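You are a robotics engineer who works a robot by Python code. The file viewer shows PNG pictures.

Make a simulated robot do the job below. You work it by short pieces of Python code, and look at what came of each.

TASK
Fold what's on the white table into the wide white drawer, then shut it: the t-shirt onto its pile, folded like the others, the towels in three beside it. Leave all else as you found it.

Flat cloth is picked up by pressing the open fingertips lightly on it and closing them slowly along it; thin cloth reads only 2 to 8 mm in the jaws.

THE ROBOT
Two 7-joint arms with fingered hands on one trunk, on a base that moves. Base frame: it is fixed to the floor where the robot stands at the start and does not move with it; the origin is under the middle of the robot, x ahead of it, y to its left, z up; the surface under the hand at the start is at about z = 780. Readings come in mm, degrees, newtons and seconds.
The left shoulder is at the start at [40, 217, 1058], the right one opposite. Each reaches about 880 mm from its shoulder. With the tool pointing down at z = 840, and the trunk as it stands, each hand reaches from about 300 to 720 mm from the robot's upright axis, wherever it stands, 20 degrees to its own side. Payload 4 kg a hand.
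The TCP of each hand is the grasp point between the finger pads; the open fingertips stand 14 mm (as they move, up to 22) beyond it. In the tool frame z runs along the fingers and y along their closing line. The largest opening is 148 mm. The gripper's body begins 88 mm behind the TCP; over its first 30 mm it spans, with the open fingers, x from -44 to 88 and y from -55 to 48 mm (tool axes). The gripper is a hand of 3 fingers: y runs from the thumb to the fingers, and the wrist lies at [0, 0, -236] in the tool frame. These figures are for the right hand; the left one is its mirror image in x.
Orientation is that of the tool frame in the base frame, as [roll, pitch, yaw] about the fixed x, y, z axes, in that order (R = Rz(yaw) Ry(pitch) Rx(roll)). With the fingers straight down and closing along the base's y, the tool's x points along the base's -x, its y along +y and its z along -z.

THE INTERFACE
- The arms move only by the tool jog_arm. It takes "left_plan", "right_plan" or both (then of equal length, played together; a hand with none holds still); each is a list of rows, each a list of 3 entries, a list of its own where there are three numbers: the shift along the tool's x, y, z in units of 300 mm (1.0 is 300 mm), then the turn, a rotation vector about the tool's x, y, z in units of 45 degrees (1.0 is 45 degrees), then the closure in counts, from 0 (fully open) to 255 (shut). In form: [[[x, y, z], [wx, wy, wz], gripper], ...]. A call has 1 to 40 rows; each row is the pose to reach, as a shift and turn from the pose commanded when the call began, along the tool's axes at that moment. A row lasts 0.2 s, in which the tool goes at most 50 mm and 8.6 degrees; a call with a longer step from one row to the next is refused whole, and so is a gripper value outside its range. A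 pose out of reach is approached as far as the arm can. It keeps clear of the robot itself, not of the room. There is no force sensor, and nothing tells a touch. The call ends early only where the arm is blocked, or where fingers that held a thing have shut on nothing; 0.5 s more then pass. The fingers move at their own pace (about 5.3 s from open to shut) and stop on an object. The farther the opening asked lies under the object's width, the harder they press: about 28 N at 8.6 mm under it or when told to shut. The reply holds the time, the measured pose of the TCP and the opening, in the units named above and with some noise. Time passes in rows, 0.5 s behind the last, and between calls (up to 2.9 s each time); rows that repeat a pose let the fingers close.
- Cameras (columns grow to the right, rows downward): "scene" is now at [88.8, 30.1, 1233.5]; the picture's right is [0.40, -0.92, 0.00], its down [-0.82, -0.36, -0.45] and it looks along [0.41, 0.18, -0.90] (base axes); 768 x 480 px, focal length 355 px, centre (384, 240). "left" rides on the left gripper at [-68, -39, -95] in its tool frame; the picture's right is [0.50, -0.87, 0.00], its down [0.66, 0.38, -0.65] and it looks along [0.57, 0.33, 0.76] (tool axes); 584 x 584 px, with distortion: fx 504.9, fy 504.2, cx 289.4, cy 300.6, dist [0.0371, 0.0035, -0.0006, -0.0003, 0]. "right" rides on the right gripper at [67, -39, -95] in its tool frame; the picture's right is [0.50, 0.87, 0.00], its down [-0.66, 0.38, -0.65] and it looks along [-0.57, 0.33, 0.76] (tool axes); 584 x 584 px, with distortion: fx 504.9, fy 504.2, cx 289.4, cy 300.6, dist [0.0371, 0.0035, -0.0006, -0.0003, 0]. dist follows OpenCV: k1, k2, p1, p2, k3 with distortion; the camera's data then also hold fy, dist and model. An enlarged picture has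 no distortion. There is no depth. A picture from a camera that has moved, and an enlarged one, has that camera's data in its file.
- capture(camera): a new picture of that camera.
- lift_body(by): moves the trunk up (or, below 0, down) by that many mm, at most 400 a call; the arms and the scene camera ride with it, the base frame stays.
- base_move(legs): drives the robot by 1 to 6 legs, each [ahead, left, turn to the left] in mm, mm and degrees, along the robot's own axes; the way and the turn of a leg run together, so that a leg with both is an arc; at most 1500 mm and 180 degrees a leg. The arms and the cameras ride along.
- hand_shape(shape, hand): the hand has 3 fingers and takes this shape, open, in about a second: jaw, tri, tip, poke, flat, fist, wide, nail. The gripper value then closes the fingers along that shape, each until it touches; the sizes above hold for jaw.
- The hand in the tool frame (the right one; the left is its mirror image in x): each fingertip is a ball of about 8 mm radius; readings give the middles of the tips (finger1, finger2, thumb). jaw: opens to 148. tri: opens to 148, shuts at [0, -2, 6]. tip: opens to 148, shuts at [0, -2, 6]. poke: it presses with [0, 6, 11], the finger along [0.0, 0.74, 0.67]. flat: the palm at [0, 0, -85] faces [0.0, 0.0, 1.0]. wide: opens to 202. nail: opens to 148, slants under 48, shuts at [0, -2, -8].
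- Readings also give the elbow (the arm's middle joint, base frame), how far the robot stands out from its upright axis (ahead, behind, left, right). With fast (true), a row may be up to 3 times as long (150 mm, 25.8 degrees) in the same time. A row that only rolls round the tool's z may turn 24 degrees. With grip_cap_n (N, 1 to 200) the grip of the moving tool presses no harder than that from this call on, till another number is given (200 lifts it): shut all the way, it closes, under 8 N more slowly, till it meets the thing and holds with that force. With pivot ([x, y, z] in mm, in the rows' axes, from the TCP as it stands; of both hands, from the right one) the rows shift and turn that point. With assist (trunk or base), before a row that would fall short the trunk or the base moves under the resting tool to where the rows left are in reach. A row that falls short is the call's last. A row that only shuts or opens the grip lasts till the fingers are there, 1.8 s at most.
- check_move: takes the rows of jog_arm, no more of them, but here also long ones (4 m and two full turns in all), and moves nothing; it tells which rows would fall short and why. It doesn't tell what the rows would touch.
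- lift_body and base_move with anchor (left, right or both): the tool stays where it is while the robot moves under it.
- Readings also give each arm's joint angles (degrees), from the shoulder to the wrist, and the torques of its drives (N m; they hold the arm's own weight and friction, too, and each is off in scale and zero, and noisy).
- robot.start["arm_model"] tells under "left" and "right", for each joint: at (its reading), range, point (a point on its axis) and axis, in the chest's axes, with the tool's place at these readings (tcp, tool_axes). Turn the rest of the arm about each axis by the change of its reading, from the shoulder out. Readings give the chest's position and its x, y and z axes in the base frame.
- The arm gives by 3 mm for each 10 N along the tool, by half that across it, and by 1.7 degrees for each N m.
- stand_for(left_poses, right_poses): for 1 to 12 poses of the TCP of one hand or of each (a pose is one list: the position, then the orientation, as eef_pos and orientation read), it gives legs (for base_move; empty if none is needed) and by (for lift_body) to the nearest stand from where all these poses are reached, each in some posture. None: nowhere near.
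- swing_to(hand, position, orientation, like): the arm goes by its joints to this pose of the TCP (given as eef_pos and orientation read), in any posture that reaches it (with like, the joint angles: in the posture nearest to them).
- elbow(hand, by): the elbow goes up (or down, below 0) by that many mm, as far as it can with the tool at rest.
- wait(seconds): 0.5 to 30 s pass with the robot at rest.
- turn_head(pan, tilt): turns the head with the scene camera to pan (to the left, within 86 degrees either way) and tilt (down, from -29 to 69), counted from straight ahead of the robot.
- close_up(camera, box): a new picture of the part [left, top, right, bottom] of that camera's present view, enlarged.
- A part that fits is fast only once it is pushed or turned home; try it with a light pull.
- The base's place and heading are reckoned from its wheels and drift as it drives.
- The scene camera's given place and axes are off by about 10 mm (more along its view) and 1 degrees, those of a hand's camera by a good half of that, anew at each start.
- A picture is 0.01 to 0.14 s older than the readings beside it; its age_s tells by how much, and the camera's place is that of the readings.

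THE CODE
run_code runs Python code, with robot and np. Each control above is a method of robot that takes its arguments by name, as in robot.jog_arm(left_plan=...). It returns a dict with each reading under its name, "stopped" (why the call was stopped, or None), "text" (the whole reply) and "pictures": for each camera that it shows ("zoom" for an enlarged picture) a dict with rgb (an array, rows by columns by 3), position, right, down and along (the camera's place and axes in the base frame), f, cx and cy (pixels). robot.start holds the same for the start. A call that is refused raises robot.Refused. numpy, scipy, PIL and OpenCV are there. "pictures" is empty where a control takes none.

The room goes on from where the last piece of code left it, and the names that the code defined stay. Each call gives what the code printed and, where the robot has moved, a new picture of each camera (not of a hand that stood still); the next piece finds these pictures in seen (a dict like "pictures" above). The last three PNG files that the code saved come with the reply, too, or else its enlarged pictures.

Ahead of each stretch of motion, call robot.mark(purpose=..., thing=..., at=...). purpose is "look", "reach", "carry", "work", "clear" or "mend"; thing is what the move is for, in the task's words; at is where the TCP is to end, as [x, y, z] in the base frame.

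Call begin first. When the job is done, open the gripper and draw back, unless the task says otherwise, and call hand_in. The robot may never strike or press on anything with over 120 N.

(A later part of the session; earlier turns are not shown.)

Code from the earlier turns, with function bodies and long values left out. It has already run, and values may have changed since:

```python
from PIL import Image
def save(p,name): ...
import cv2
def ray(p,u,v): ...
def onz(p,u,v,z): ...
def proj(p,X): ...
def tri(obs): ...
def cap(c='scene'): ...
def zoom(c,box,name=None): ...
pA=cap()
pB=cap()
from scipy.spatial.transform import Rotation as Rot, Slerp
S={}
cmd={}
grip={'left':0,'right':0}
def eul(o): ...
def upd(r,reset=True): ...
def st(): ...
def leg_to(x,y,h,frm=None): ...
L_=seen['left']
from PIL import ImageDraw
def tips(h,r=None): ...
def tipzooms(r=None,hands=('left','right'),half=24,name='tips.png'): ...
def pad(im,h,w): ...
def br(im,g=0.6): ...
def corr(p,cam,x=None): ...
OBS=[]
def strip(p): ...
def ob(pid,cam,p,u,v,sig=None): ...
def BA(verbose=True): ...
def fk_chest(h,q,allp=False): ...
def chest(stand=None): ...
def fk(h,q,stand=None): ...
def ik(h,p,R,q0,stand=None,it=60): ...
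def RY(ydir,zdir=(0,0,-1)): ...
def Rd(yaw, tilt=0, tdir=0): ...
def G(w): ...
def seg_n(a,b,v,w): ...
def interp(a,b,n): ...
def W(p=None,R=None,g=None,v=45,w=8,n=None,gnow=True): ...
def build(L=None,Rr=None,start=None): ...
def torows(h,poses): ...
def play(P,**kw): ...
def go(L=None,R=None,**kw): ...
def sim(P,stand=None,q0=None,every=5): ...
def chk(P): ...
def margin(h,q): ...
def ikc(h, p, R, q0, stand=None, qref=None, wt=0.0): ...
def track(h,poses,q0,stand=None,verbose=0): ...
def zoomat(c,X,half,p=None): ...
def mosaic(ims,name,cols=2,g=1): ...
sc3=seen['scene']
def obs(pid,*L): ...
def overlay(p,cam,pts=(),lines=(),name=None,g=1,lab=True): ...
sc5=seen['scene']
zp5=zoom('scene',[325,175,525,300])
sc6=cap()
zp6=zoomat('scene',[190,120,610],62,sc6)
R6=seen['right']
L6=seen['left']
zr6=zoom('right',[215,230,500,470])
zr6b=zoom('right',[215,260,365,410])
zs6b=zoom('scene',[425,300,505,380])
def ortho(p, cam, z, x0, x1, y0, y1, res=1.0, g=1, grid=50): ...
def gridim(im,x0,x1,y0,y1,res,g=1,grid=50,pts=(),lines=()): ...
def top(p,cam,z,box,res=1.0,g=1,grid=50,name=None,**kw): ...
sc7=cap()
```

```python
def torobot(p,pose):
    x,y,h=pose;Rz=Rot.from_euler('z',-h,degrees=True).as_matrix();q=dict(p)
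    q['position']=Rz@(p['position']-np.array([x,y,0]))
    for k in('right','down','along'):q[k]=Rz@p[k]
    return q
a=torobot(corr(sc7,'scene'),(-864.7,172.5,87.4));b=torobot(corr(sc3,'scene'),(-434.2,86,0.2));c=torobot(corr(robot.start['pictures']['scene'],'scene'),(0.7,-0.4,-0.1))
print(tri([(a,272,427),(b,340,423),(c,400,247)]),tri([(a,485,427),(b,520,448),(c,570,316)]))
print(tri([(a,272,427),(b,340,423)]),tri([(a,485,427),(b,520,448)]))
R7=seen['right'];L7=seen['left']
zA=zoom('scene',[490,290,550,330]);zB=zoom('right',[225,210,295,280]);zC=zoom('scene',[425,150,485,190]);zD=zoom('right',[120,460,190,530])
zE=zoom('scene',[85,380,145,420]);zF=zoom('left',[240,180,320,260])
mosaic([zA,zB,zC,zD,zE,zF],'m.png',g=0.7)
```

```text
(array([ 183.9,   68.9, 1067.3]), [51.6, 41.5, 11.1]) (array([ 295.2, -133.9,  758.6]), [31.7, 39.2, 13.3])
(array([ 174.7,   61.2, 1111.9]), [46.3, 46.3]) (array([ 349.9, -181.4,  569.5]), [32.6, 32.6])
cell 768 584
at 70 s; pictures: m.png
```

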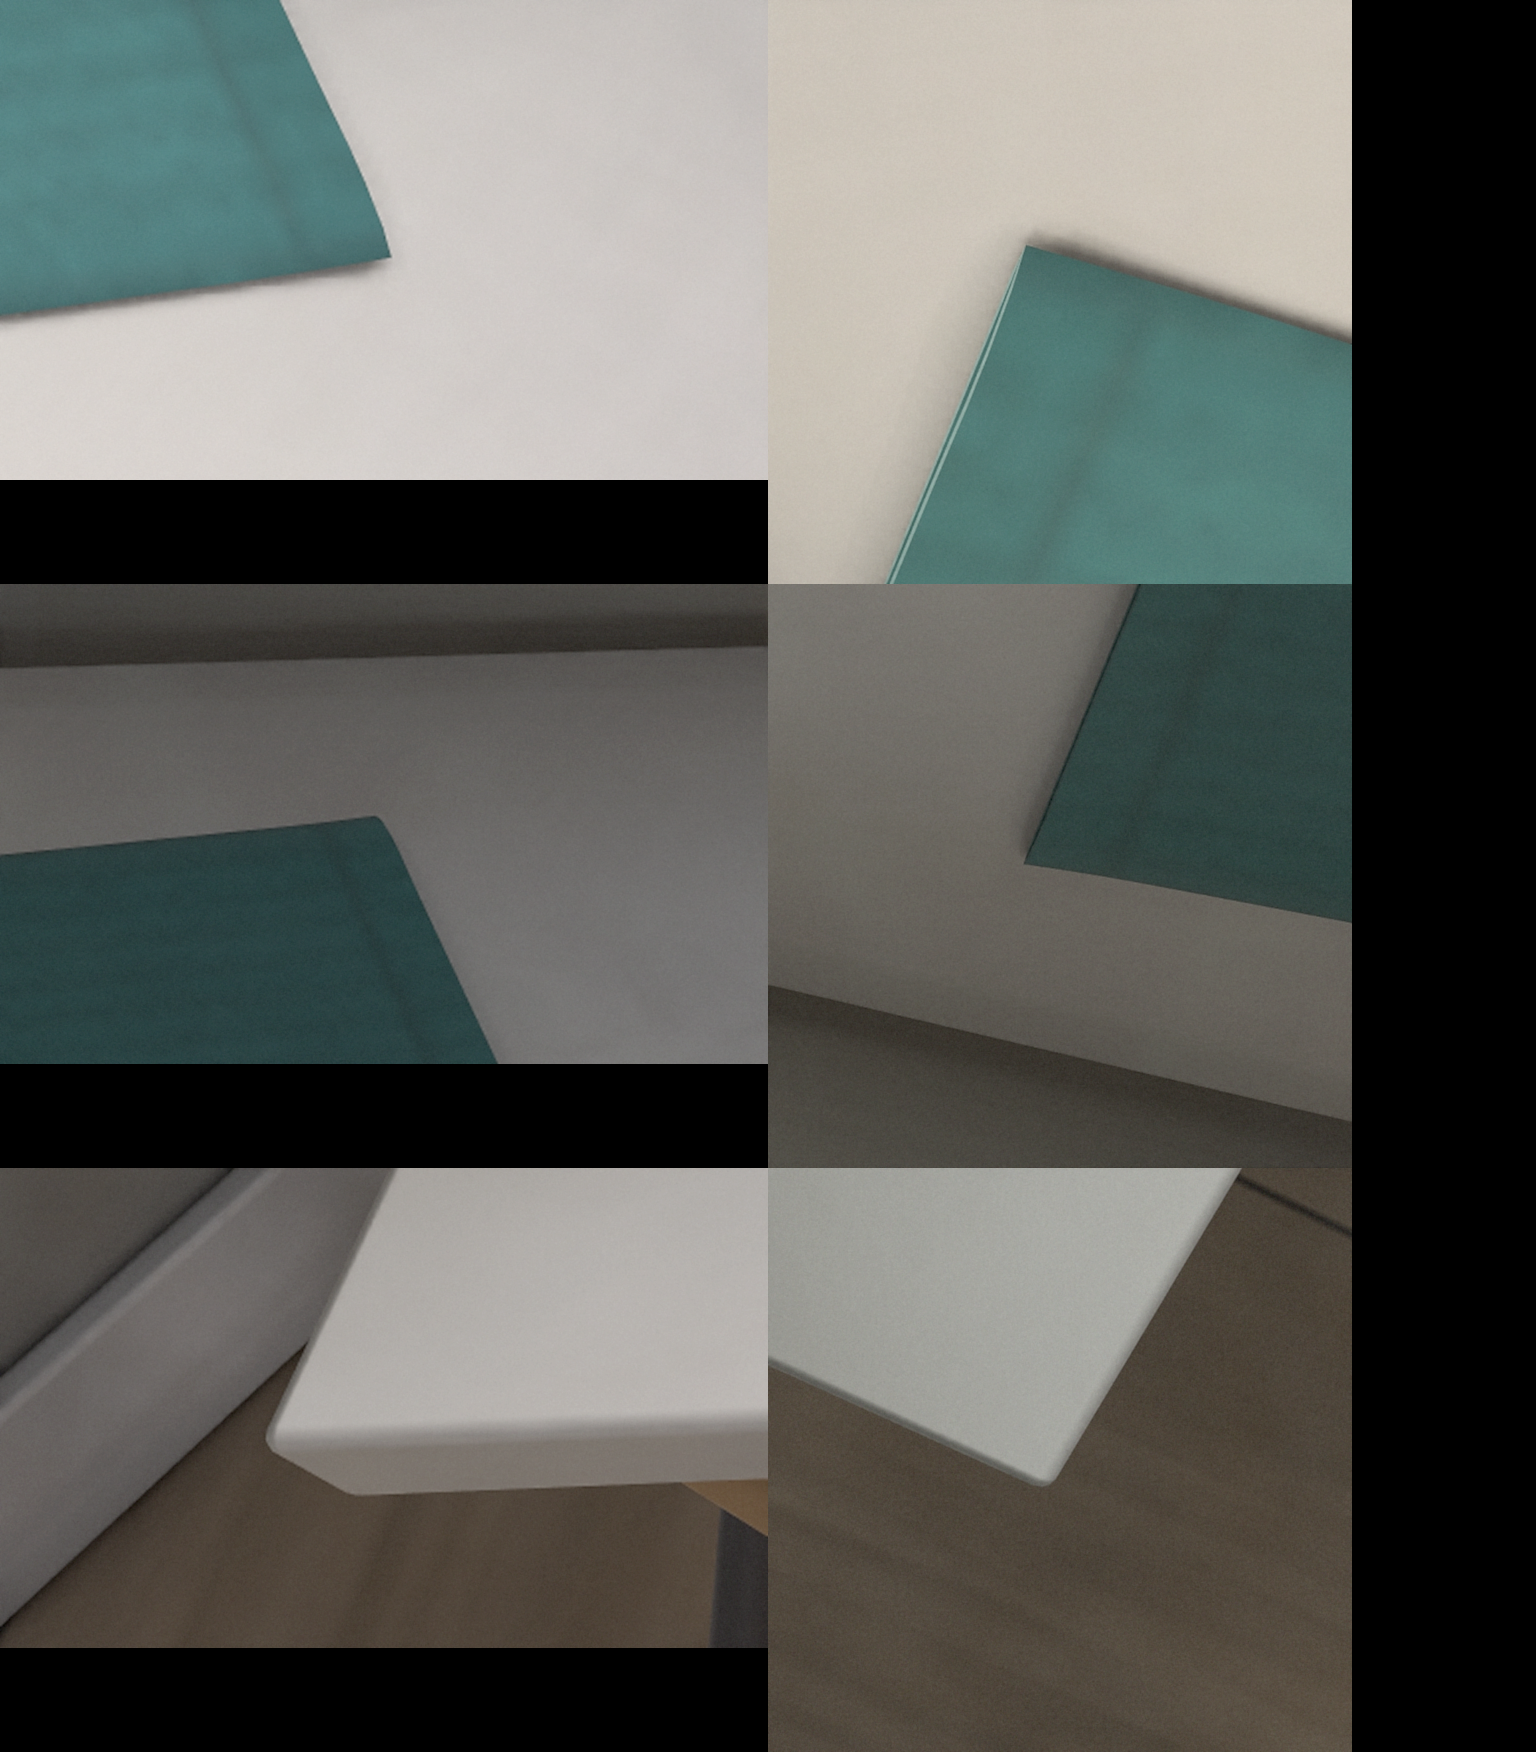

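```python
obs('d_h1',('scene',zA,391,257,2),('right',zB,1027-768,245,2))
obs('d_h2',('scene',zC,379,816-584,4),('right',zD,1024-768,863-584,3))
obs('d_tc',('scene',zE,270,1441-1168,5),('left',zF,1047-768,1483-1168,4))
obs('d_n2',('scene',sc7,191,287,1),('left',L7,71,53,1.5))
obs('d_ap',('scene',sc7,317,183,1),('right',R7,392,539,1.5))
obs('d_sl',('scene',sc7,322,171,1),('right',R7,370,550,1.5))
BA(verbose=['d_'])
a=torobot(corr(L7,'left'),(-864.7,172.5,87.4));b=torobot(corr(robot.start['pictures']['left'],'left'),(0.7,-0.4,-0.1));c=torobot(corr(L_,'left'),(-571.3,87.8,-0.8))
print('button',tri([(a,565,41),(b,548,186),(c,524,156)]))
for z in(100,200,300):print(z,[onz(b,*uv,z).round().tolist() for uv in[(452,110),(490,190),(540,228),(580,238)]],[onz(a,*uv,z).round().tolist() for uv in[(447,2),(490,50),(540,70)]])
```

```text
scene [-2.48, -11.09, -1.13, 0.19, -0.49, 0.18] sd [2.07, 1.66, 2.0, 0.13, 0.18, 0.11]
left [2.21, -2.16, -1.69, 0.04, -0.12, -0.58] sd [2.02, 1.92, 2.9, 0.2, 0.3, 0.24]
right [5.12, -7.45, 1.05, -0.11, -0.36, -0.21] sd [2.31, 1.88, 2.68, 0.15, 0.22, 0.2]
c_dBR [ -94.5 -231.2  576.6] sd [2.5 1.8 3.8] [3.8, 1.2, 0.6]
d_ap [-1027.8  1118.8   784.2] sd [4.2 7.1 4.8] [0.0, 0.0]
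d_h1 [-564.9  670.7  783.2] sd [1.3 1.7 2. ] [1.3, 0.8]
d_h2 [-617.4 1161.1  786.2] sd [2.3 4.1 2.6] [1.3, 0.6]
d_n2 [-1285.8   774.3   772.6] sd [4.  3.9 7.7] [0.1, 0.0]
d_sl [-1017.5  1172.    785.3] sd [4.3 7.9 5. ] [0.4, 0.3]
d_tc [-1357.4   526.3   774.4] sd [2.4 1.7 3.3] [0.8, 0.8]
button (array([-72.9, 199.8, 264.3]), [0.5, 2.0, 1.7])
100 [[24.0, 273.0, 100.0], [-151.0, 258.0, 100.0], [-279.0, 197.0, 100.0], [-341.0, 135.0, 100.0]] [[99.0, 261.0, 100.0], [-39.0, 283.0, 100.0], [-162.0, 259.0, 100.0]]
200 [[71.0, 282.0, 200.0], [-84.0, 268.0, 200.0], [-196.0, 215.0, 200.0], [-250.0, 161.0, 200.0]] [[131.0, 259.0, 200.0], [4.0, 278.0, 200.0], [-108.0, 256.0, 200.0]]
300 [[118.0, 290.0, 300.0], [-16.0, 279.0, 300.0], [-113.0, 232.0, 300.0], [-160.0, 186.0, 300.0]] [[163.0, 256.0, 300.0], [48.0, 274.0, 300.0], [-54.0, 254.0, 300.0]]
at 70 s; pictures: none, as the robot has not moved
```

```python
print('lamp box',tri([(corr(pB,'scene'),519,215),(corr(pA,'scene'),311,143),(corr(sc7,'scene'),24,272)]))
print('lamp head',tri([(corr(pB,'scene'),533,100),(corr(pA,'scene'),298,14)]))
stand=(-860,60,90,1060)
c,C=chest();c2,C2=chest(stand)
def carry(h): return (c2+C2@C.T@(cmd[h][0]-c),Rot.from_matrix(C2@C.T)*cmd[h][1],grip[h])
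print(carry('left')[0],carry('right')[0])
P=build([W([-1062,548,860],Rd(200)),W(None,Rd(270)),W([-1062,548,794]),W([-1098,381,815]),W([-1098,535,900]),W([-1098,681,805])],
        [W([-600,690,860],Rd(200)),W(None,Rd(270)),W([-600,690,794]),W([-620,466,815]),W([-620,535,850]),W([-620,596,805])],start={h:carry(h) for h in('left','right')})
sim(P,stand,every=4)
```

```text
lamp box (array([-1555.2,   742.6,   884.9]), [1.4, 1.3, 2.6])
lamp head (array([-1523. ,   728.5,  1358.1]), [7.0, 7.0])
[-1164.    492.8  1009.3] [-518.3  399.3  915.4]
left 0 [-1149.5   500.7   988. ] [135, 49, -124, 107, -94, 102, -97] err 0 0 elbow [-1337.   292.  1234.]
left 4 [-1091.2   532.2   902.7] [121, 42, -121, 106, -97, 90, -55] err 0 0 elbow [-1300.   356.  1198.]
left 8 [-1062.   548.   860.] [113, 37, -119, 104, -99, 86, -20] err 0 0 elbow [-1277.   386.  1172.]
left 12 [-1062.   548.   860.] [113, 38, -117, 104, -101, 87, 11] err 0 0 elbow [-1279.   387.  1167.]
left 16 [-1062.   548.   827.] [108, 38, -117, 104, -104, 85, 36] err 0 0 elbow [-1280.   393.  1144.]
left 20 [-1080.    464.5   804.5] [108, 46, -119, 124, -112, 83, 50] err 0 0 elbow [-1322.   362.  1134.]
left 24 [-1098.    419.5   836.2] [115, 52, -120, 133, -111, 87, 51] err 0 0 elbow [-1350.   327.  1151.]
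left 28 [-1098.    571.5   876.2] [114, 40, -119, 97, -99, 90, 24] err 0 0 elbow [-1289.   377.  1172.]
left 31 [-1098.   681.   805.] [100, 26, -119, 63, -95, 87, 6] err 0 0 elbow [-1214.   436.  1109.]
left worst 0.1 min margin 3
right 0 [-530.   440.9  907.5] [107, 67, -94, 123, -118, 118, 103] err 0 0 elbow [-318.  262. 1108.]
right 4 [-576.7  607.   875.8] [100, 44, -98, 86, -118, 109, 83] err 0 0 elbow [-413.  381. 1108.]
right 8 [-600.  690.  860.] [98, 29, -101, 58, -114, 106, 49] err 0 0 elbow [-494.  432. 1102.]
right 12 [-600.  690.  860.] [99, 29, -104, 58, -111, 105, 19] err 0 0 elbow [-495.  431. 1107.]
right 16 [-600.  690.  827.] [96, 29, -105, 58, -110, 100, -2] err 0 0 elbow [-494.  433. 1090.]
right 20 [-610.   578.   804.5] [96, 43, -104, 96, -116, 96, 22] err 0 0 elbow [-414.  384. 1085.]
right 24 [-620.   483.2  823.8] [99, 51, -102, 119, -118, 99, 37] err 0 0 elbow [-377.  349. 1093.]
right 28 [-620.   550.2  838.8] [100, 45, -103, 103, -115, 100, 26] err 0 0 elbow [-405.  374. 1104.]
right 31 [-620.  596.  805.] [96, 40, -104, 91, -115, 96, 21] err 0 0 elbow [-430.  396. 1085.]
right worst 0.1 min margin 21
at 70 s; pictures: none, as the robot has not moved
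```

```python
robot.mark(purpose="reach",thing="t-shirt (near hem corner and sleeve)",at=[-1062,548,830])
upd(robot.base_move(legs=[leg_to(-860,60,90)]))
sc8=cap()
upd(robot.lift_body(by=-165));st()
sc9=cap()
TB=(-1400,-150,400,1300)
top(sc8,'scene',783,TB,name='t.png',g=0.7);
```

```text
t 75.0 | left_eef_pos [-1160.7, 493.8, 1015.5] | left_orientation [-179.8, 0.1, -120.5] | left_width 46.6
left_joint angles [139.8, 50.5, -125.6, 106.3, -93.9, 106.1, -108.3] | left_elbow [-1343.0, 277.0, 1249.0]
right_eef_pos [-516.2, 396.8, 921.8] | right_orientation [180.0, -0.1, -90.3] | right_width 148.0
right_joint angles [109.8, 73.6, -93.2, 130.3, -117.5, 121.9, 105.6] | right_elbow [-302.0, 221.0, 1111.0]
robot x, y, heading [-865.0, 58.1, 89.8]
trunk travel left (down, up) [-238.0, 268.0]
head pan, tilt [0.1, 47.9]
at 75 s; pictures: scene, right, left, t.png
```

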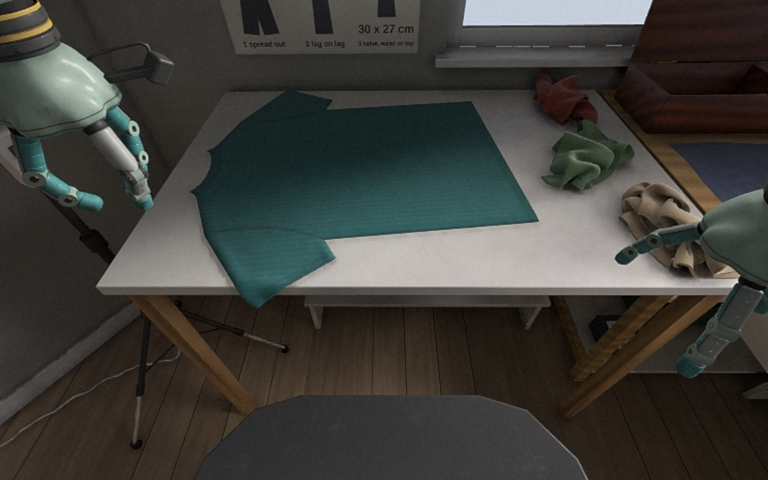

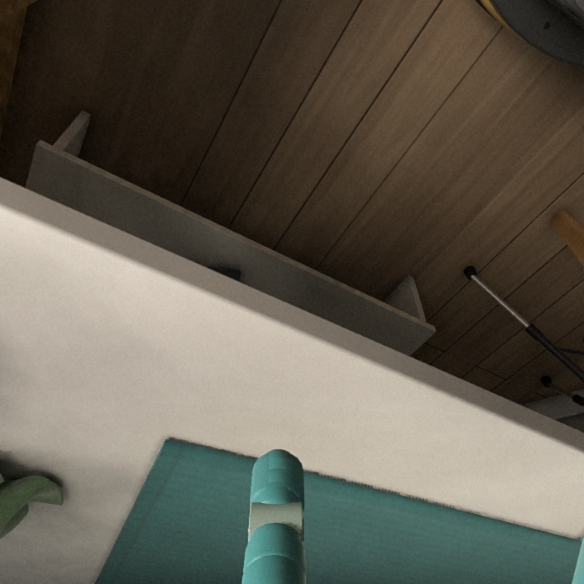

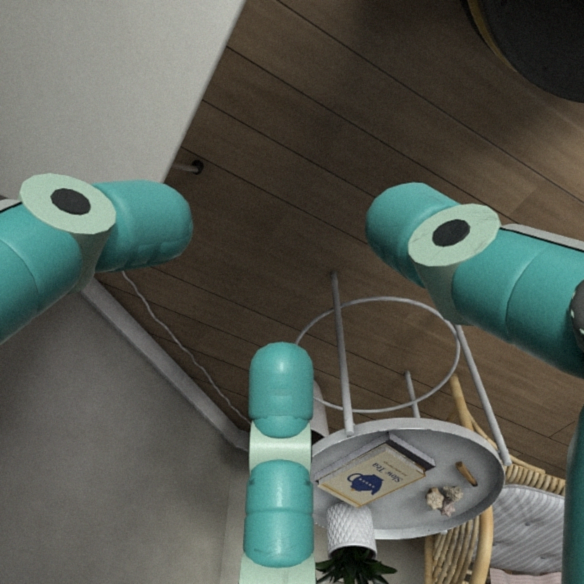

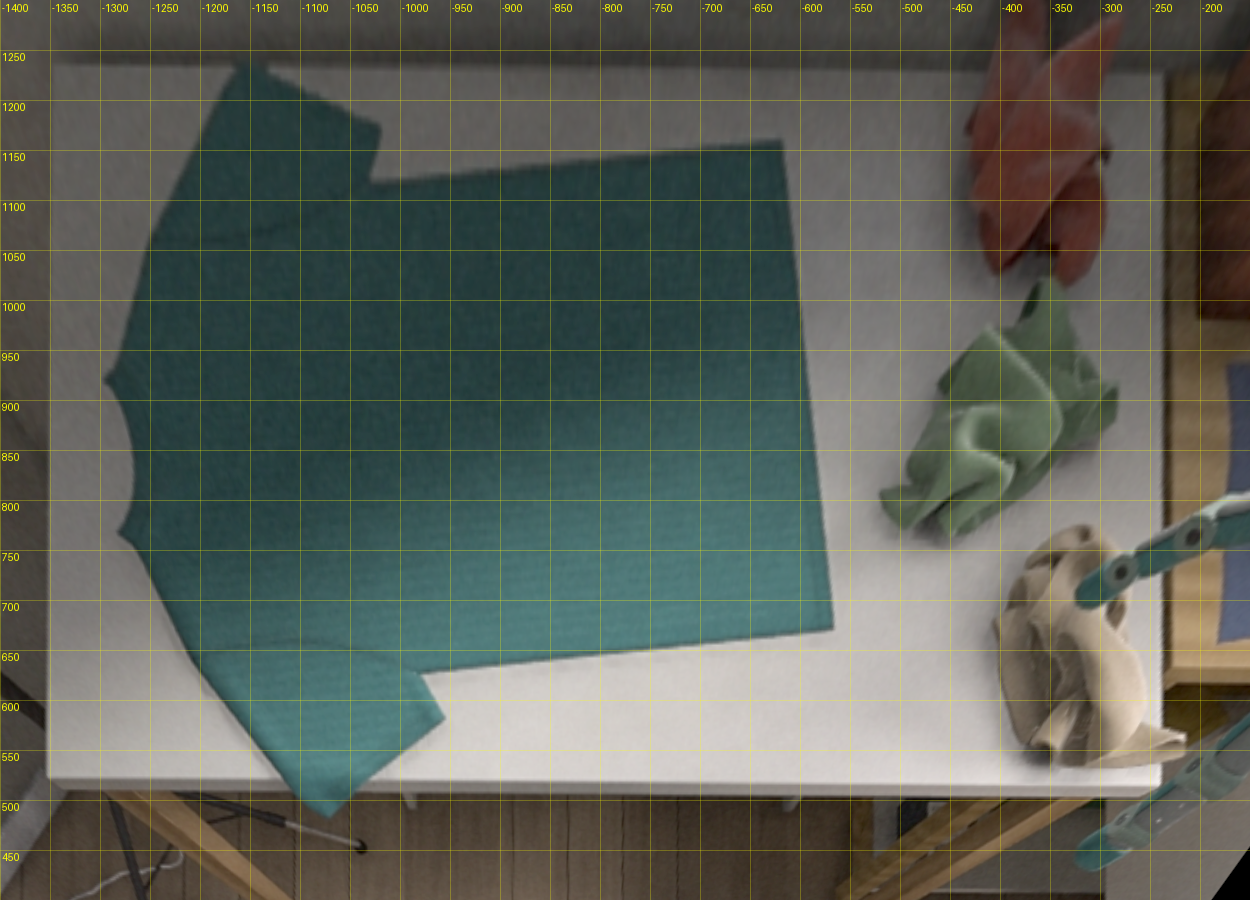

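```python
PL=np.array([-1062,549.]);PR=np.array([-601.5,682.5])
P=build([W([*PL,826],Rd(150),g=G(58))],[W([*PR,826],Rd(155),g=G(52))])
play(P)
print(S['left_fingertips'],S['right_fingertips'],S['stands out'])
def foot(h,z): 
    T=tips(h);T[:,2]=z;return T
La=cap('left');Ra=cap('right')
mosaic([overlay(La,'left',foot('left',783)),overlay(Ra,'right',foot('right',783))],'m.png')
```

```text
left: at [-1061.5   550.    824.8] err [ 0.5  1.  -1.2] 0.2deg width 58.1 q [110.0, 37.0, -121.0, 105.0, -102.0, 81.0, -82.0]
right: at [-600.6  683.2  824.4] err [ 0.9  0.7 -1.6] 0.1deg width 51.1 q [91.0, 31.0, -93.0, 63.0, -122.0, 107.0, 113.0]
[[-32.1, 18.6, 6.5], [31.6, 18.9, 5.6], [0.5, -37.0, 6.0]] [[29.2, 17.3, 6.4], [-29.3, 17.3, 6.0], [-0.6, -34.9, 6.4]] [700.0, 280.0, 490.0, 450.0]
cell 584 584
at 78 s; pictures: scene, right, left, m.png
```

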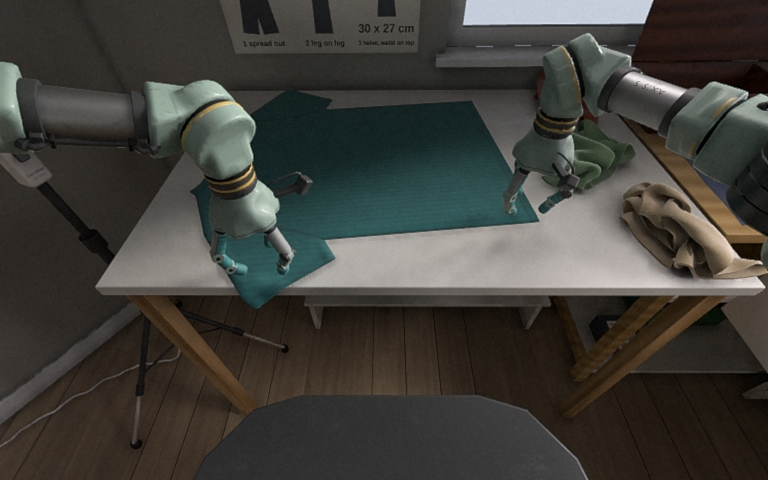

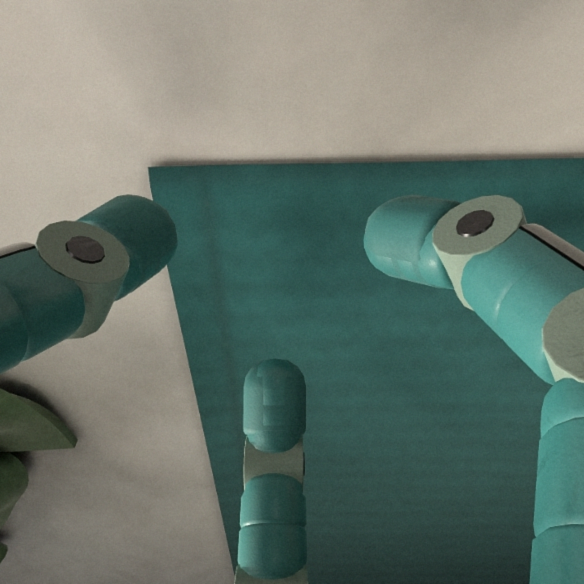

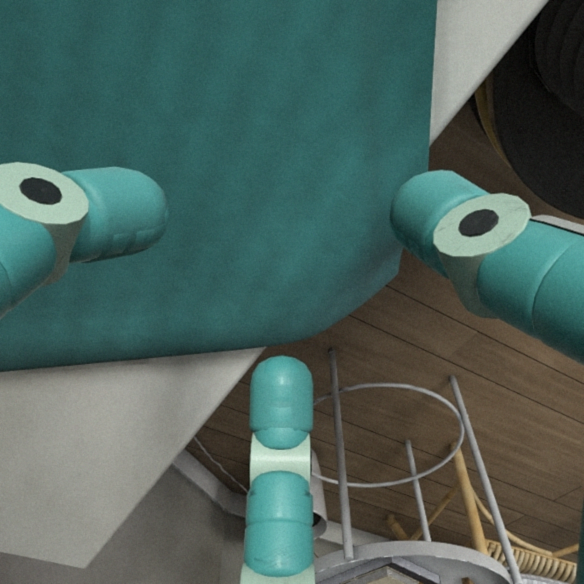

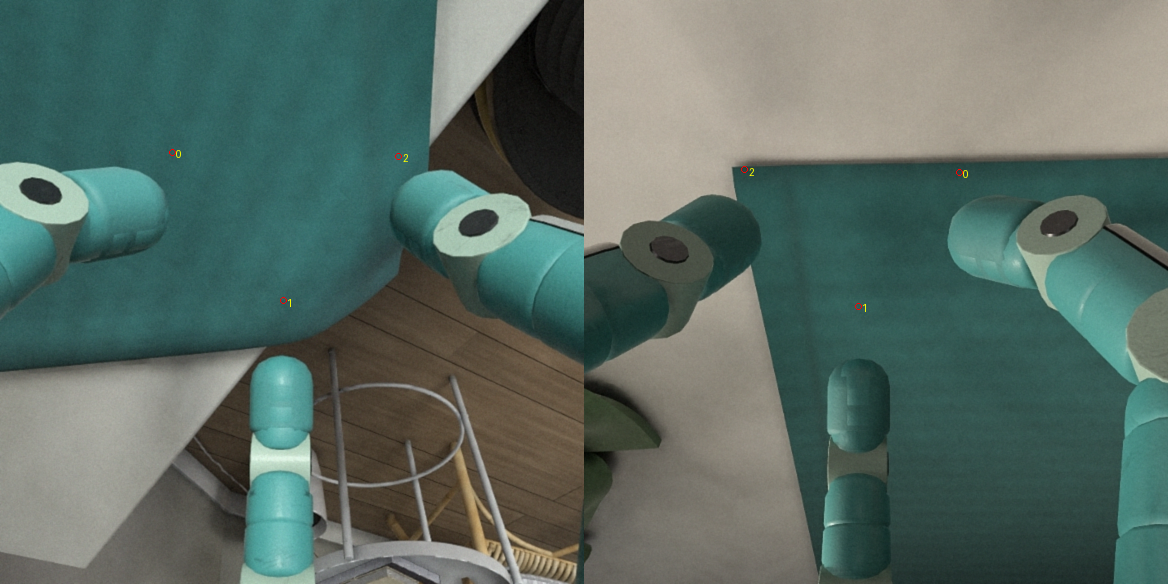

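```python
robot.mark(purpose="reach",thing="t-shirt (near hem corner and sleeve)",at=[*PL,795])
go([W([*PL,802],v=15),W([*PL,795],v=5)],[W([*PR,802],v=15),W([*PR,795],v=5)])
print(S['left_fingertips'],S['right_fingertips'],S['left_joint torques'],S['right_joint torques'])
```

```text
left: at [-1061.4   549.3   796.5] err [0.6 0.3 1.5] 0.1deg width 58.5 q [107.0, 37.0, -121.0, 104.0, -104.0, 79.0, -80.0]
right: at [-600.9  683.1  796.1] err [0.6 0.6 1.1] 0.2deg width 51.4 q [88.0, 31.0, -92.0, 62.0, -123.0, 104.0, 114.0]
[[-32.1, 18.6, 6.5], [31.6, 18.9, 5.6], [0.5, -37.0, 6.0]] [[29.2, 17.3, 6.4], [-30.5, 16.6, 4.7], [-0.6, -34.9, 6.4]] [10.05, -2.12, 4.16, -1.3, -0.06, -0.06, -0.03] [17.51, 0.75, 6.46, -1.05, 0.04, 0.07, 0.2]
at 79 s; pictures: scene, right, left
```

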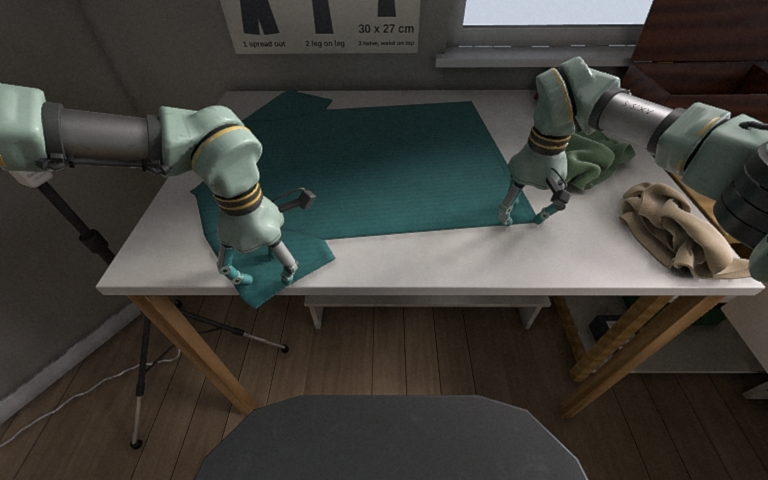

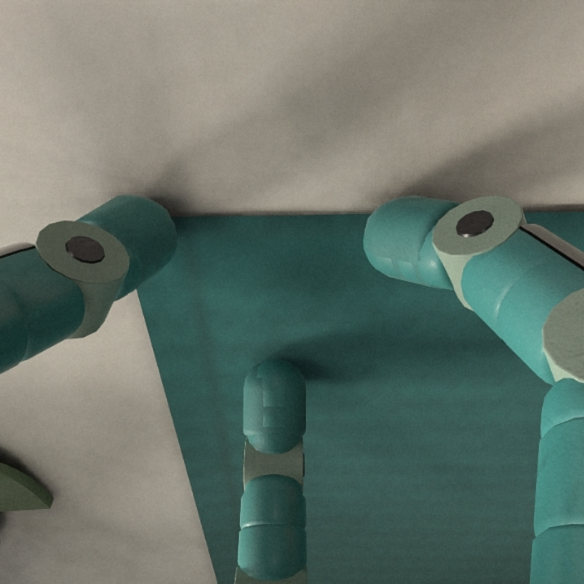

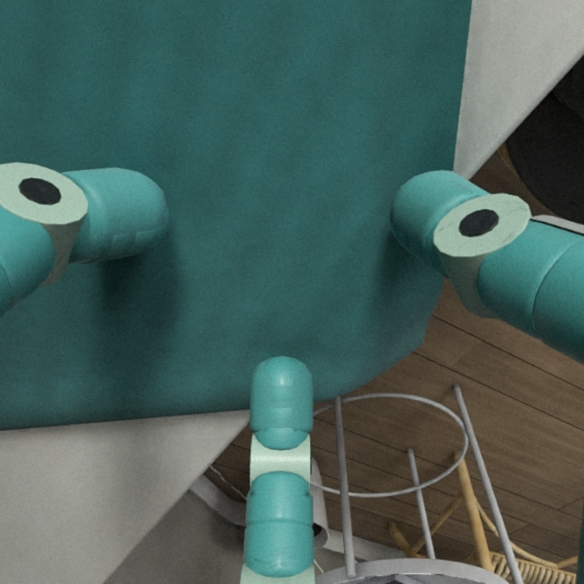

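```python
go([W([*PL,793],n=2),W(g=255,n=10,gnow=False),W(n=2)],[W([*PR,793.5],n=2),W(g=255,n=10,gnow=False),W(n=2)])
print(S['left_fingertips'],S['right_fingertips'],S['left_joint torques'],S['right_joint torques'])
```

```text
left: at [-1061.1   549.4   793.4] err [0.9 0.4 0.4] 0.3deg width 18.9 q [106.0, 37.0, -121.0, 104.0, -104.0, 78.0, -80.0]
right: at [-601.1  683.7  792.9] err [ 0.4  1.2 -0.6] 0.1deg width 18.9 q [88.0, 30.0, -92.0, 62.0, -123.0, 104.0, 114.0]
[[-7.5, 2.8, 0.1], [8.0, 3.6, 0.7], [-0.2, -10.5, 1.7]] [[6.6, 2.9, 1.4], [-8.8, 3.9, 1.6], [0.3, -11.4, 3.1]] [10.9, -1.7, 4.37, -1.24, -0.14, 0.04, -0.03] [18.15, 0.55, 6.4, -1.66, -0.2, -0.03, 0.16]
at 84 s; pictures: scene, right, left
```

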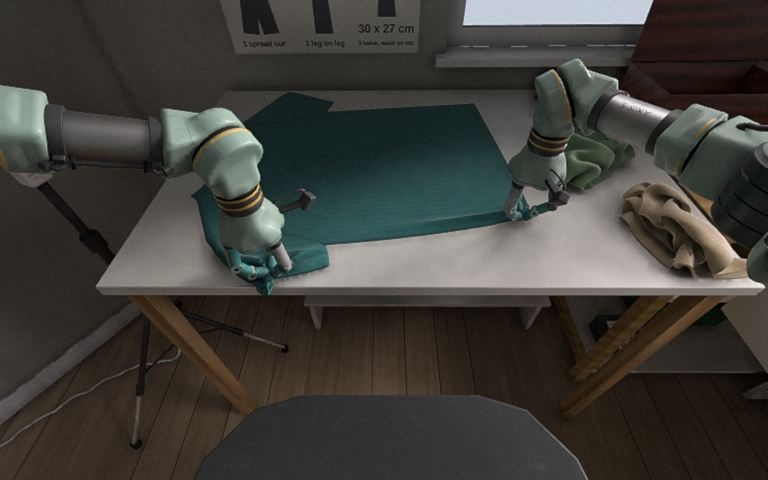

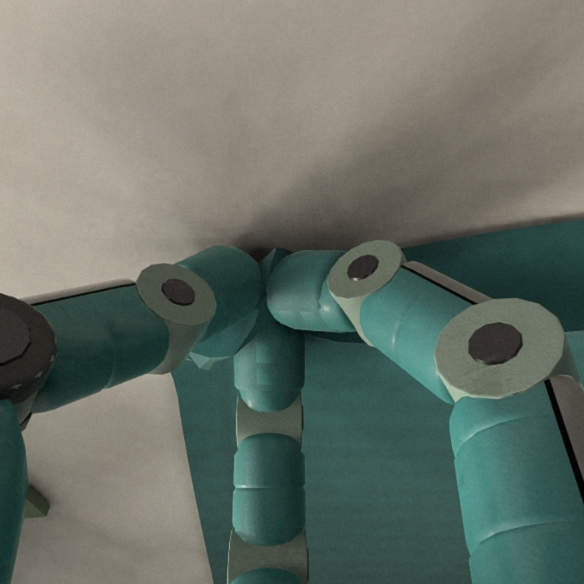

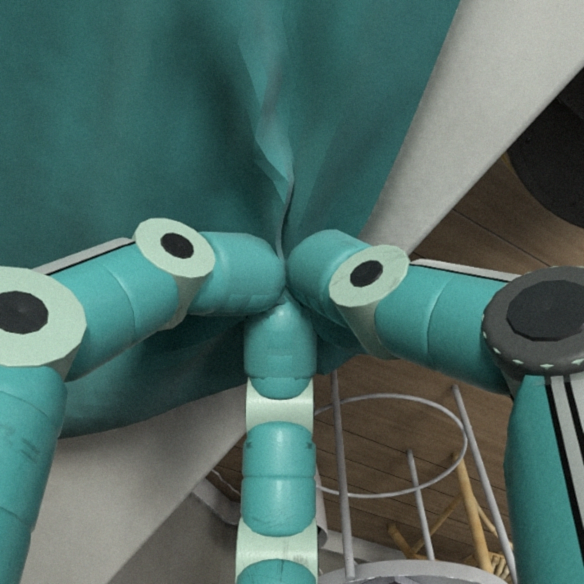

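```python
robot.mark(purpose="work",thing="t-shirt (draw in, then fold the near side)",at=[-1090,386,812])
go([W([-1063,542,808],v=8),W([-1090,386,812],Rd(146),v=22)],[W([-602,674,808],v=8),W([-622,470,812],Rd(150),v=22)])
sc=cap();top(sc,'scene',783,(-1400,-150,300,1300),name='t.png',g=0.7);
```

```text
left: at [-1089.8   386.4   811.5] err [ 0.2  0.4 -0.5] 0.2deg width 18.9 q [115.0, 51.0, -126.0, 141.0, -116.0, 80.0, -60.0]
right: at [-621.7  470.1  810.5] err [ 0.3  0.1 -1.5] 0.3deg width 18.9 q [87.0, 52.0, -90.0, 123.0, -128.0, 108.0, 155.0]
at 88 s; pictures: scene, right, left, t.png
```

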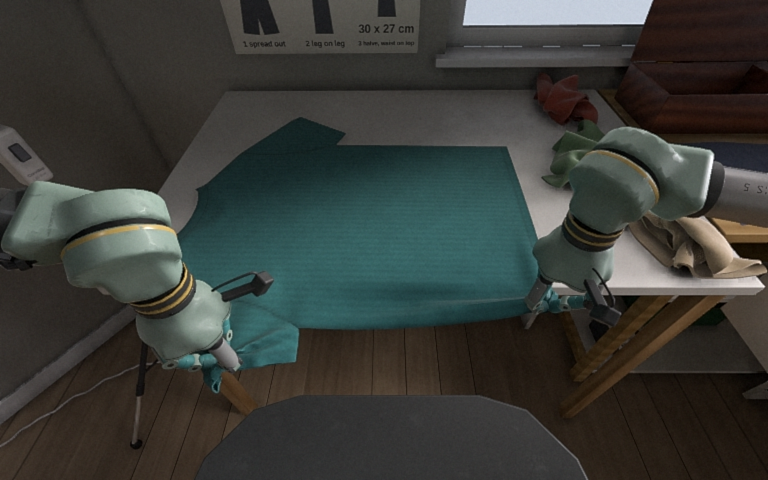

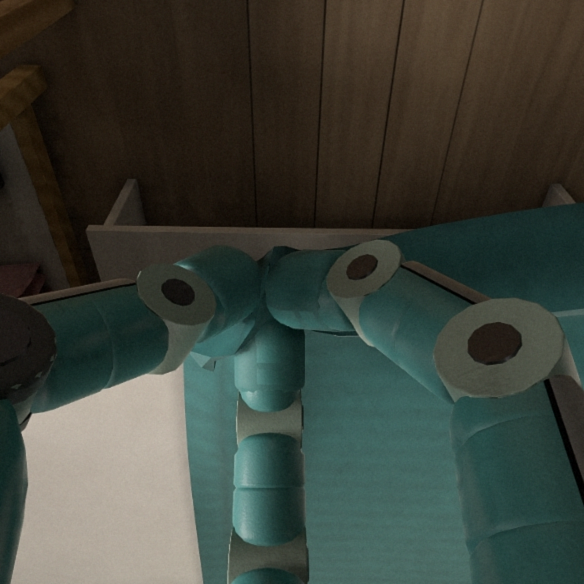

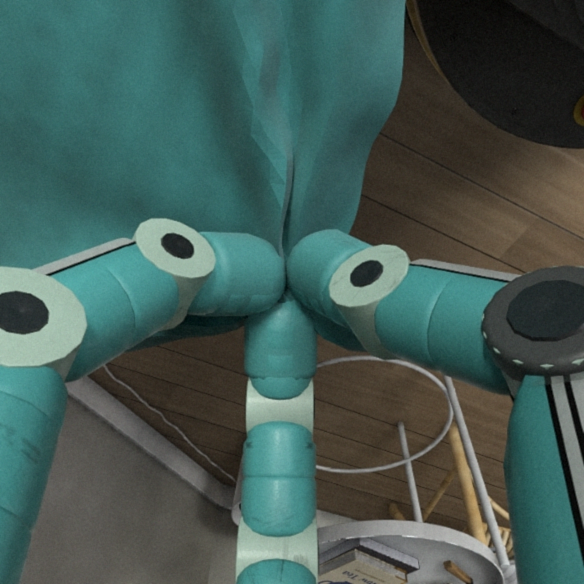

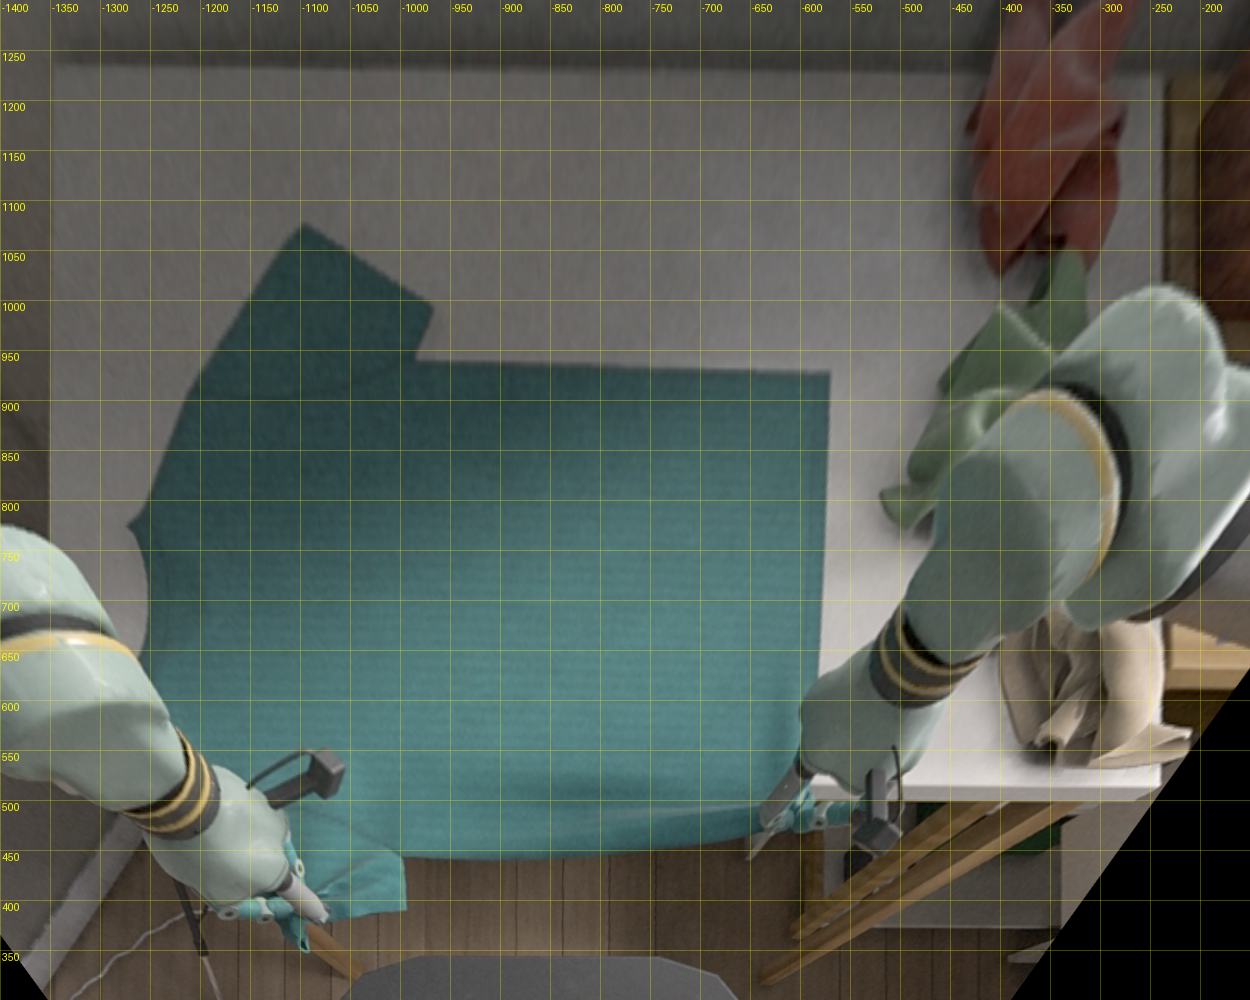

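```python
def arc(p0,p1,H,n,R0,R1,g=255,ease=True):
    p0=np.array(p0,float);p1=np.array(p1,float);sl=Slerp([0,1],Rot.concatenate([R0,R1]));out=[]
    for k in range(1,n+1):
        t=k/n;s=(1-np.cos(np.pi*t))/2;s=0.6*s+0.4*t
        p=p0+(p1-p0)*s;p[2]+=H*np.sin(np.pi*t)
        out.append((p,sl(t),g))
    return out
def cat(*Ps):
    return {h:sum([P[h] for P in Ps],[]) for h in Ps[0]}
def last(P): return {h:P[h][-1] for h in P}
RL1=Rd(148,12,270);RR1=Rd(152,4,270)
P1=build([W([-1088,360,812],RL1,v=10,w=4)],[W([-621,461,812],RR1,v=10)])
P2={'left':arc([-1088,360,812],[-1088,690,818],105,16,RL1,Rd(150,0,270)),'right':arc([-621,461,812],[-619,592,812],36,16,RR1,Rd(152,22,270))}
P=cat(P1,P2);chk(P)
robot.mark(purpose="work",thing="t-shirt (fold the near side in)",at=[-1088,690,818])
play(P)
sc=cap();TB=(-1400,-400,400,1150);top(sc,'scene',785,TB,name='t.png',g=0.7);
```

```text
every row is in reach
left fingertips at the last pose, as now bent (base frame): [[-1087.0, 698.0, 817.0], [-1095.0, 685.0, 817.0], [-1078.0, 685.0, 814.0]]
right fingertips at the last pose, as now bent (base frame): [[-624.0, 587.0, 811.0], [-618.0, 600.0, 805.0], [-609.0, 586.0, 810.0]]
left: at [-1087.8   690.6   817.4] err [ 0.2  0.6 -0.6] 0.2deg width 18.9 q [102.0, 24.0, -121.0, 62.0, -92.0, 87.0, -114.0]
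right: at [-618.5  592.6  810.5] err [ 0.5  0.6 -1.5] 0.4deg width 18.5 q [92.0, 29.0, -102.0, 64.0, -114.0, 123.0, 110.0]
at 93 s; pictures: scene, right, left, t.png
```

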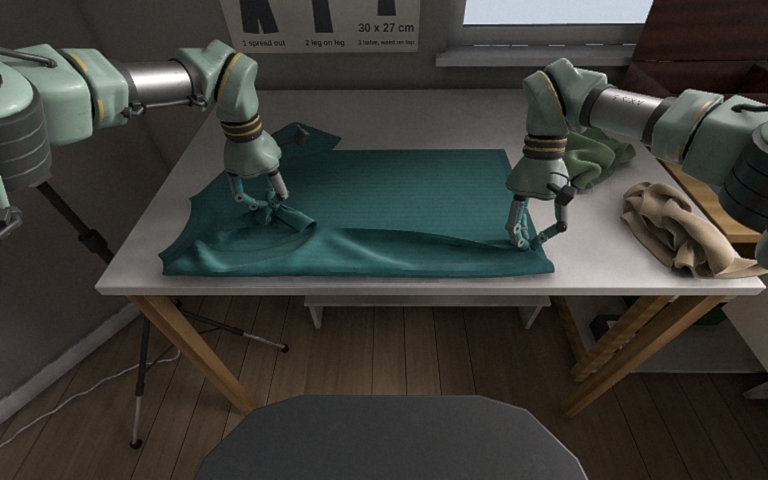

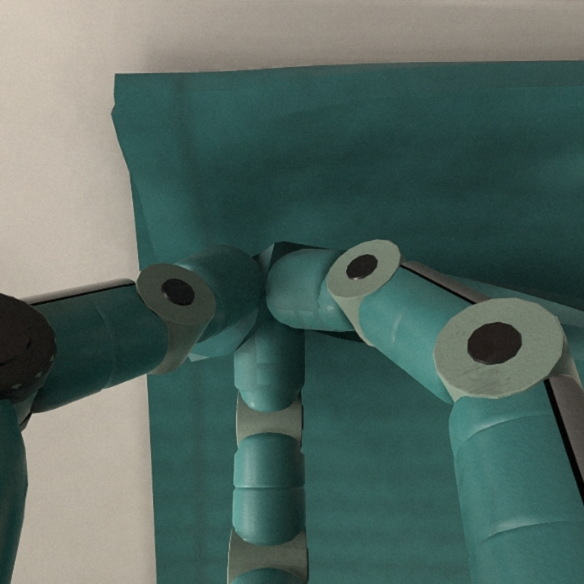

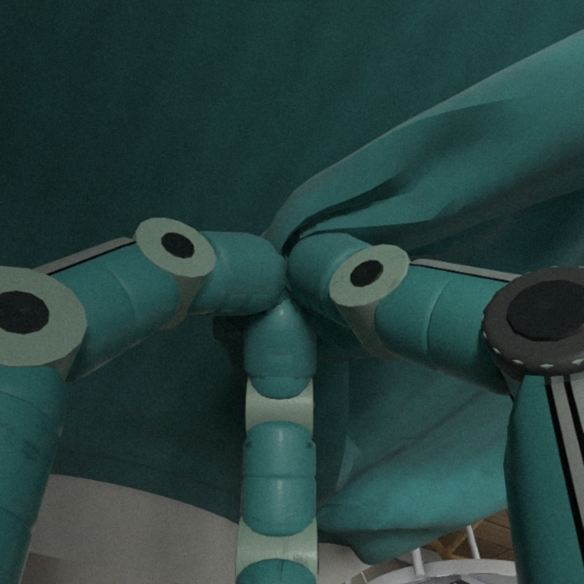

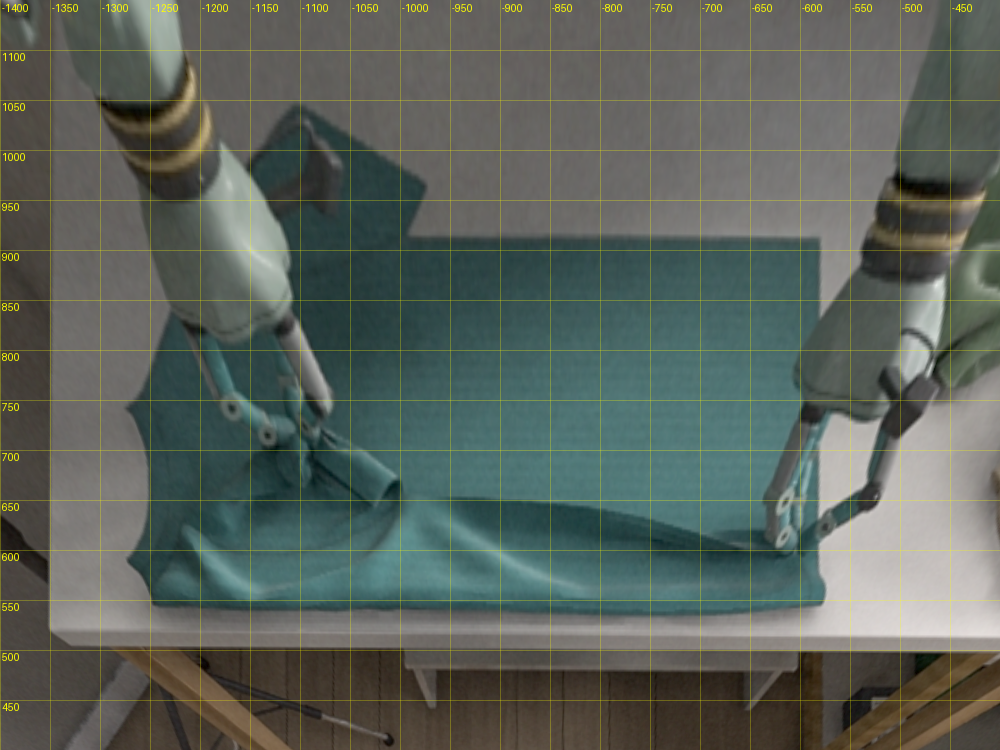

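```python
robot.mark(purpose="clear",thing="t-shirt (near flap)",at=[-1120,660,900])
go([W([-1088,684,808],v=6),W([-1088,688,811],g=G(45),n=6),W([-1090,700,835],v=12),W([-1130,640,920],g=G(56),v=35)],
   [W([-619,587,806],v=6),W([-619,596,811],g=G(45),n=6),W([-619,622,830],v=12),W([-570,620,910],Rd(150),g=G(52),v=35)])
sc=cap();top(sc,'scene',785,TB,name='t.png',g=0.7);
zoom('scene',[140,150,580,310],'z1.png');
```

```text
left: at [-1129.1   639.4   920. ] err [ 0.9 -0.6  0. ] 0.2deg width 55.1 q [117.0, 34.0, -123.0, 77.0, -93.0, 95.0, -114.0]
right: at [-568.7  619.2  909.4] err [ 1.3 -0.8 -0.6] 0.2deg width 52.5 q [102.0, 43.0, -96.0, 82.0, -120.0, 115.0, 121.0]
at 97 s; pictures: scene, right, left, t.png, z1.png
```

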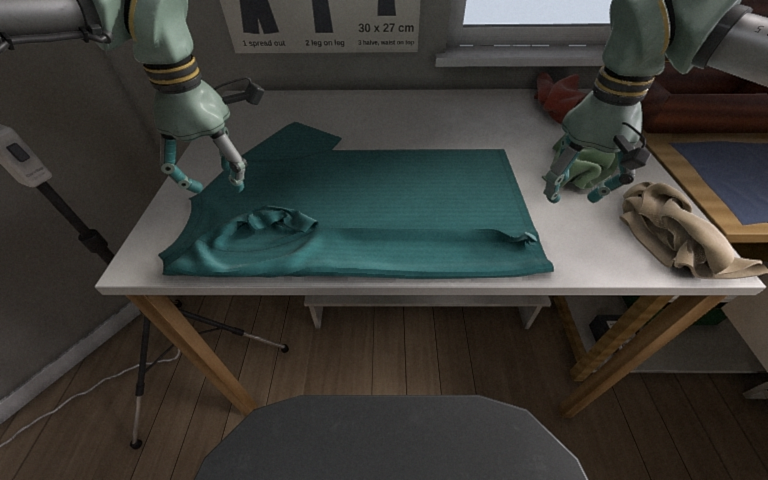

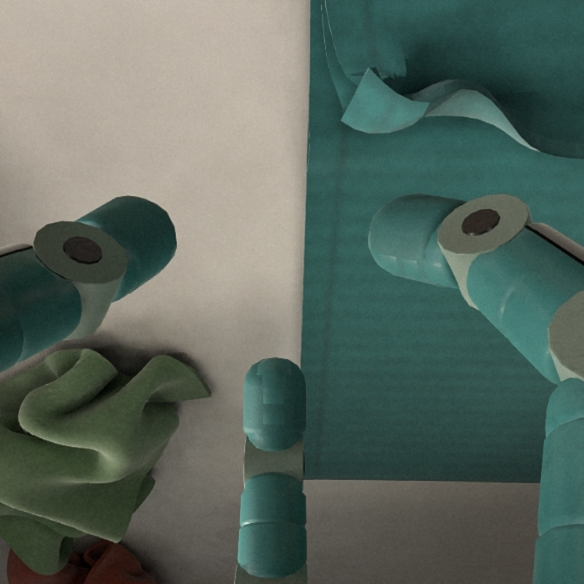

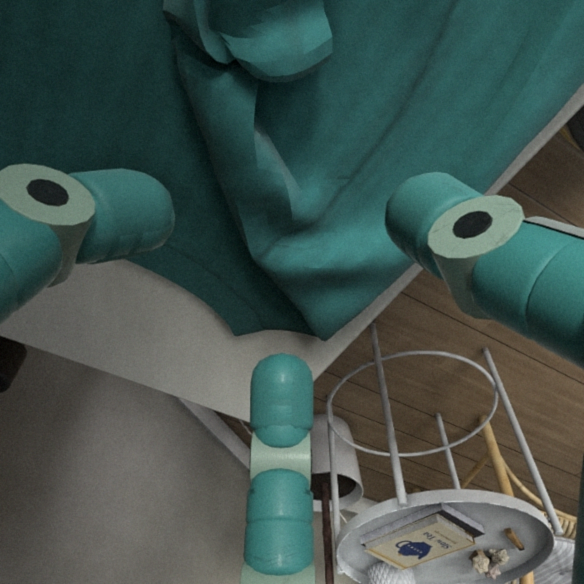

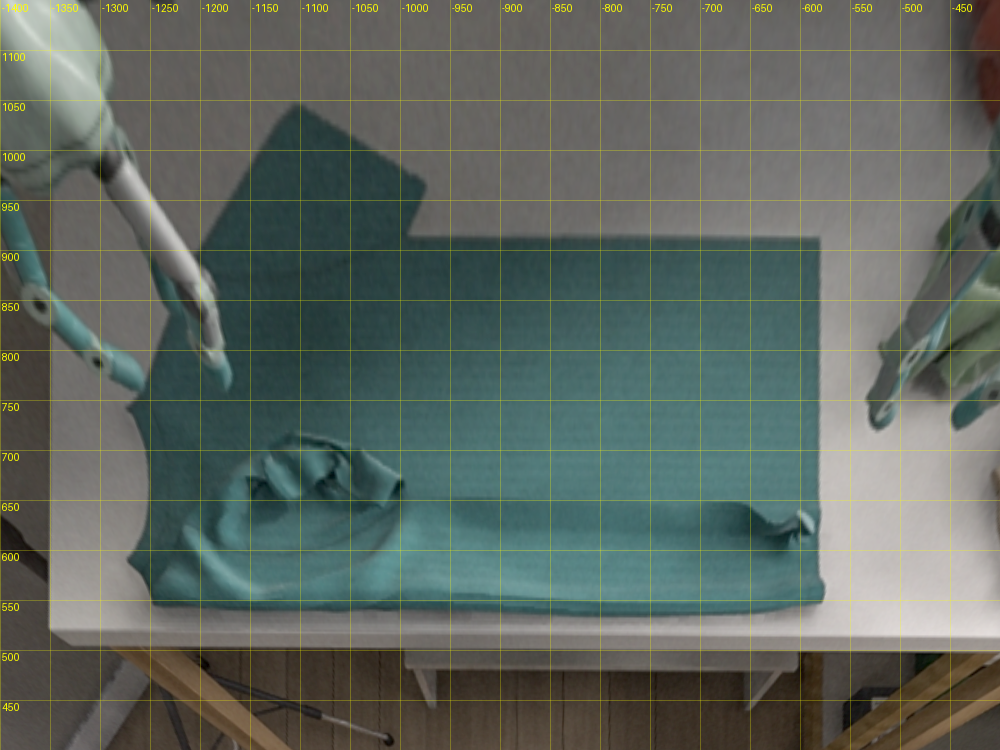

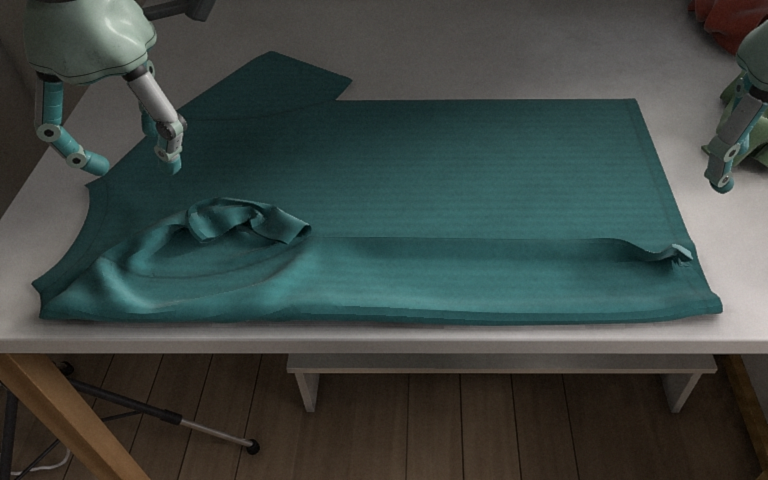

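```python
za=zoom('scene',[225,185,335,255]);zb=zoom('left',[130,0,380,250]);zc=zoom('right',[320,20,580,200]);zd=zoom('scene',[485,210,565,280])
mosaic([za,zb,zd,zc],'m.png',g=0.6)
Lq=seen['left'];scq=seen['scene']
```

```text
cell 768 584
at 97 s; pictures: m.png
```

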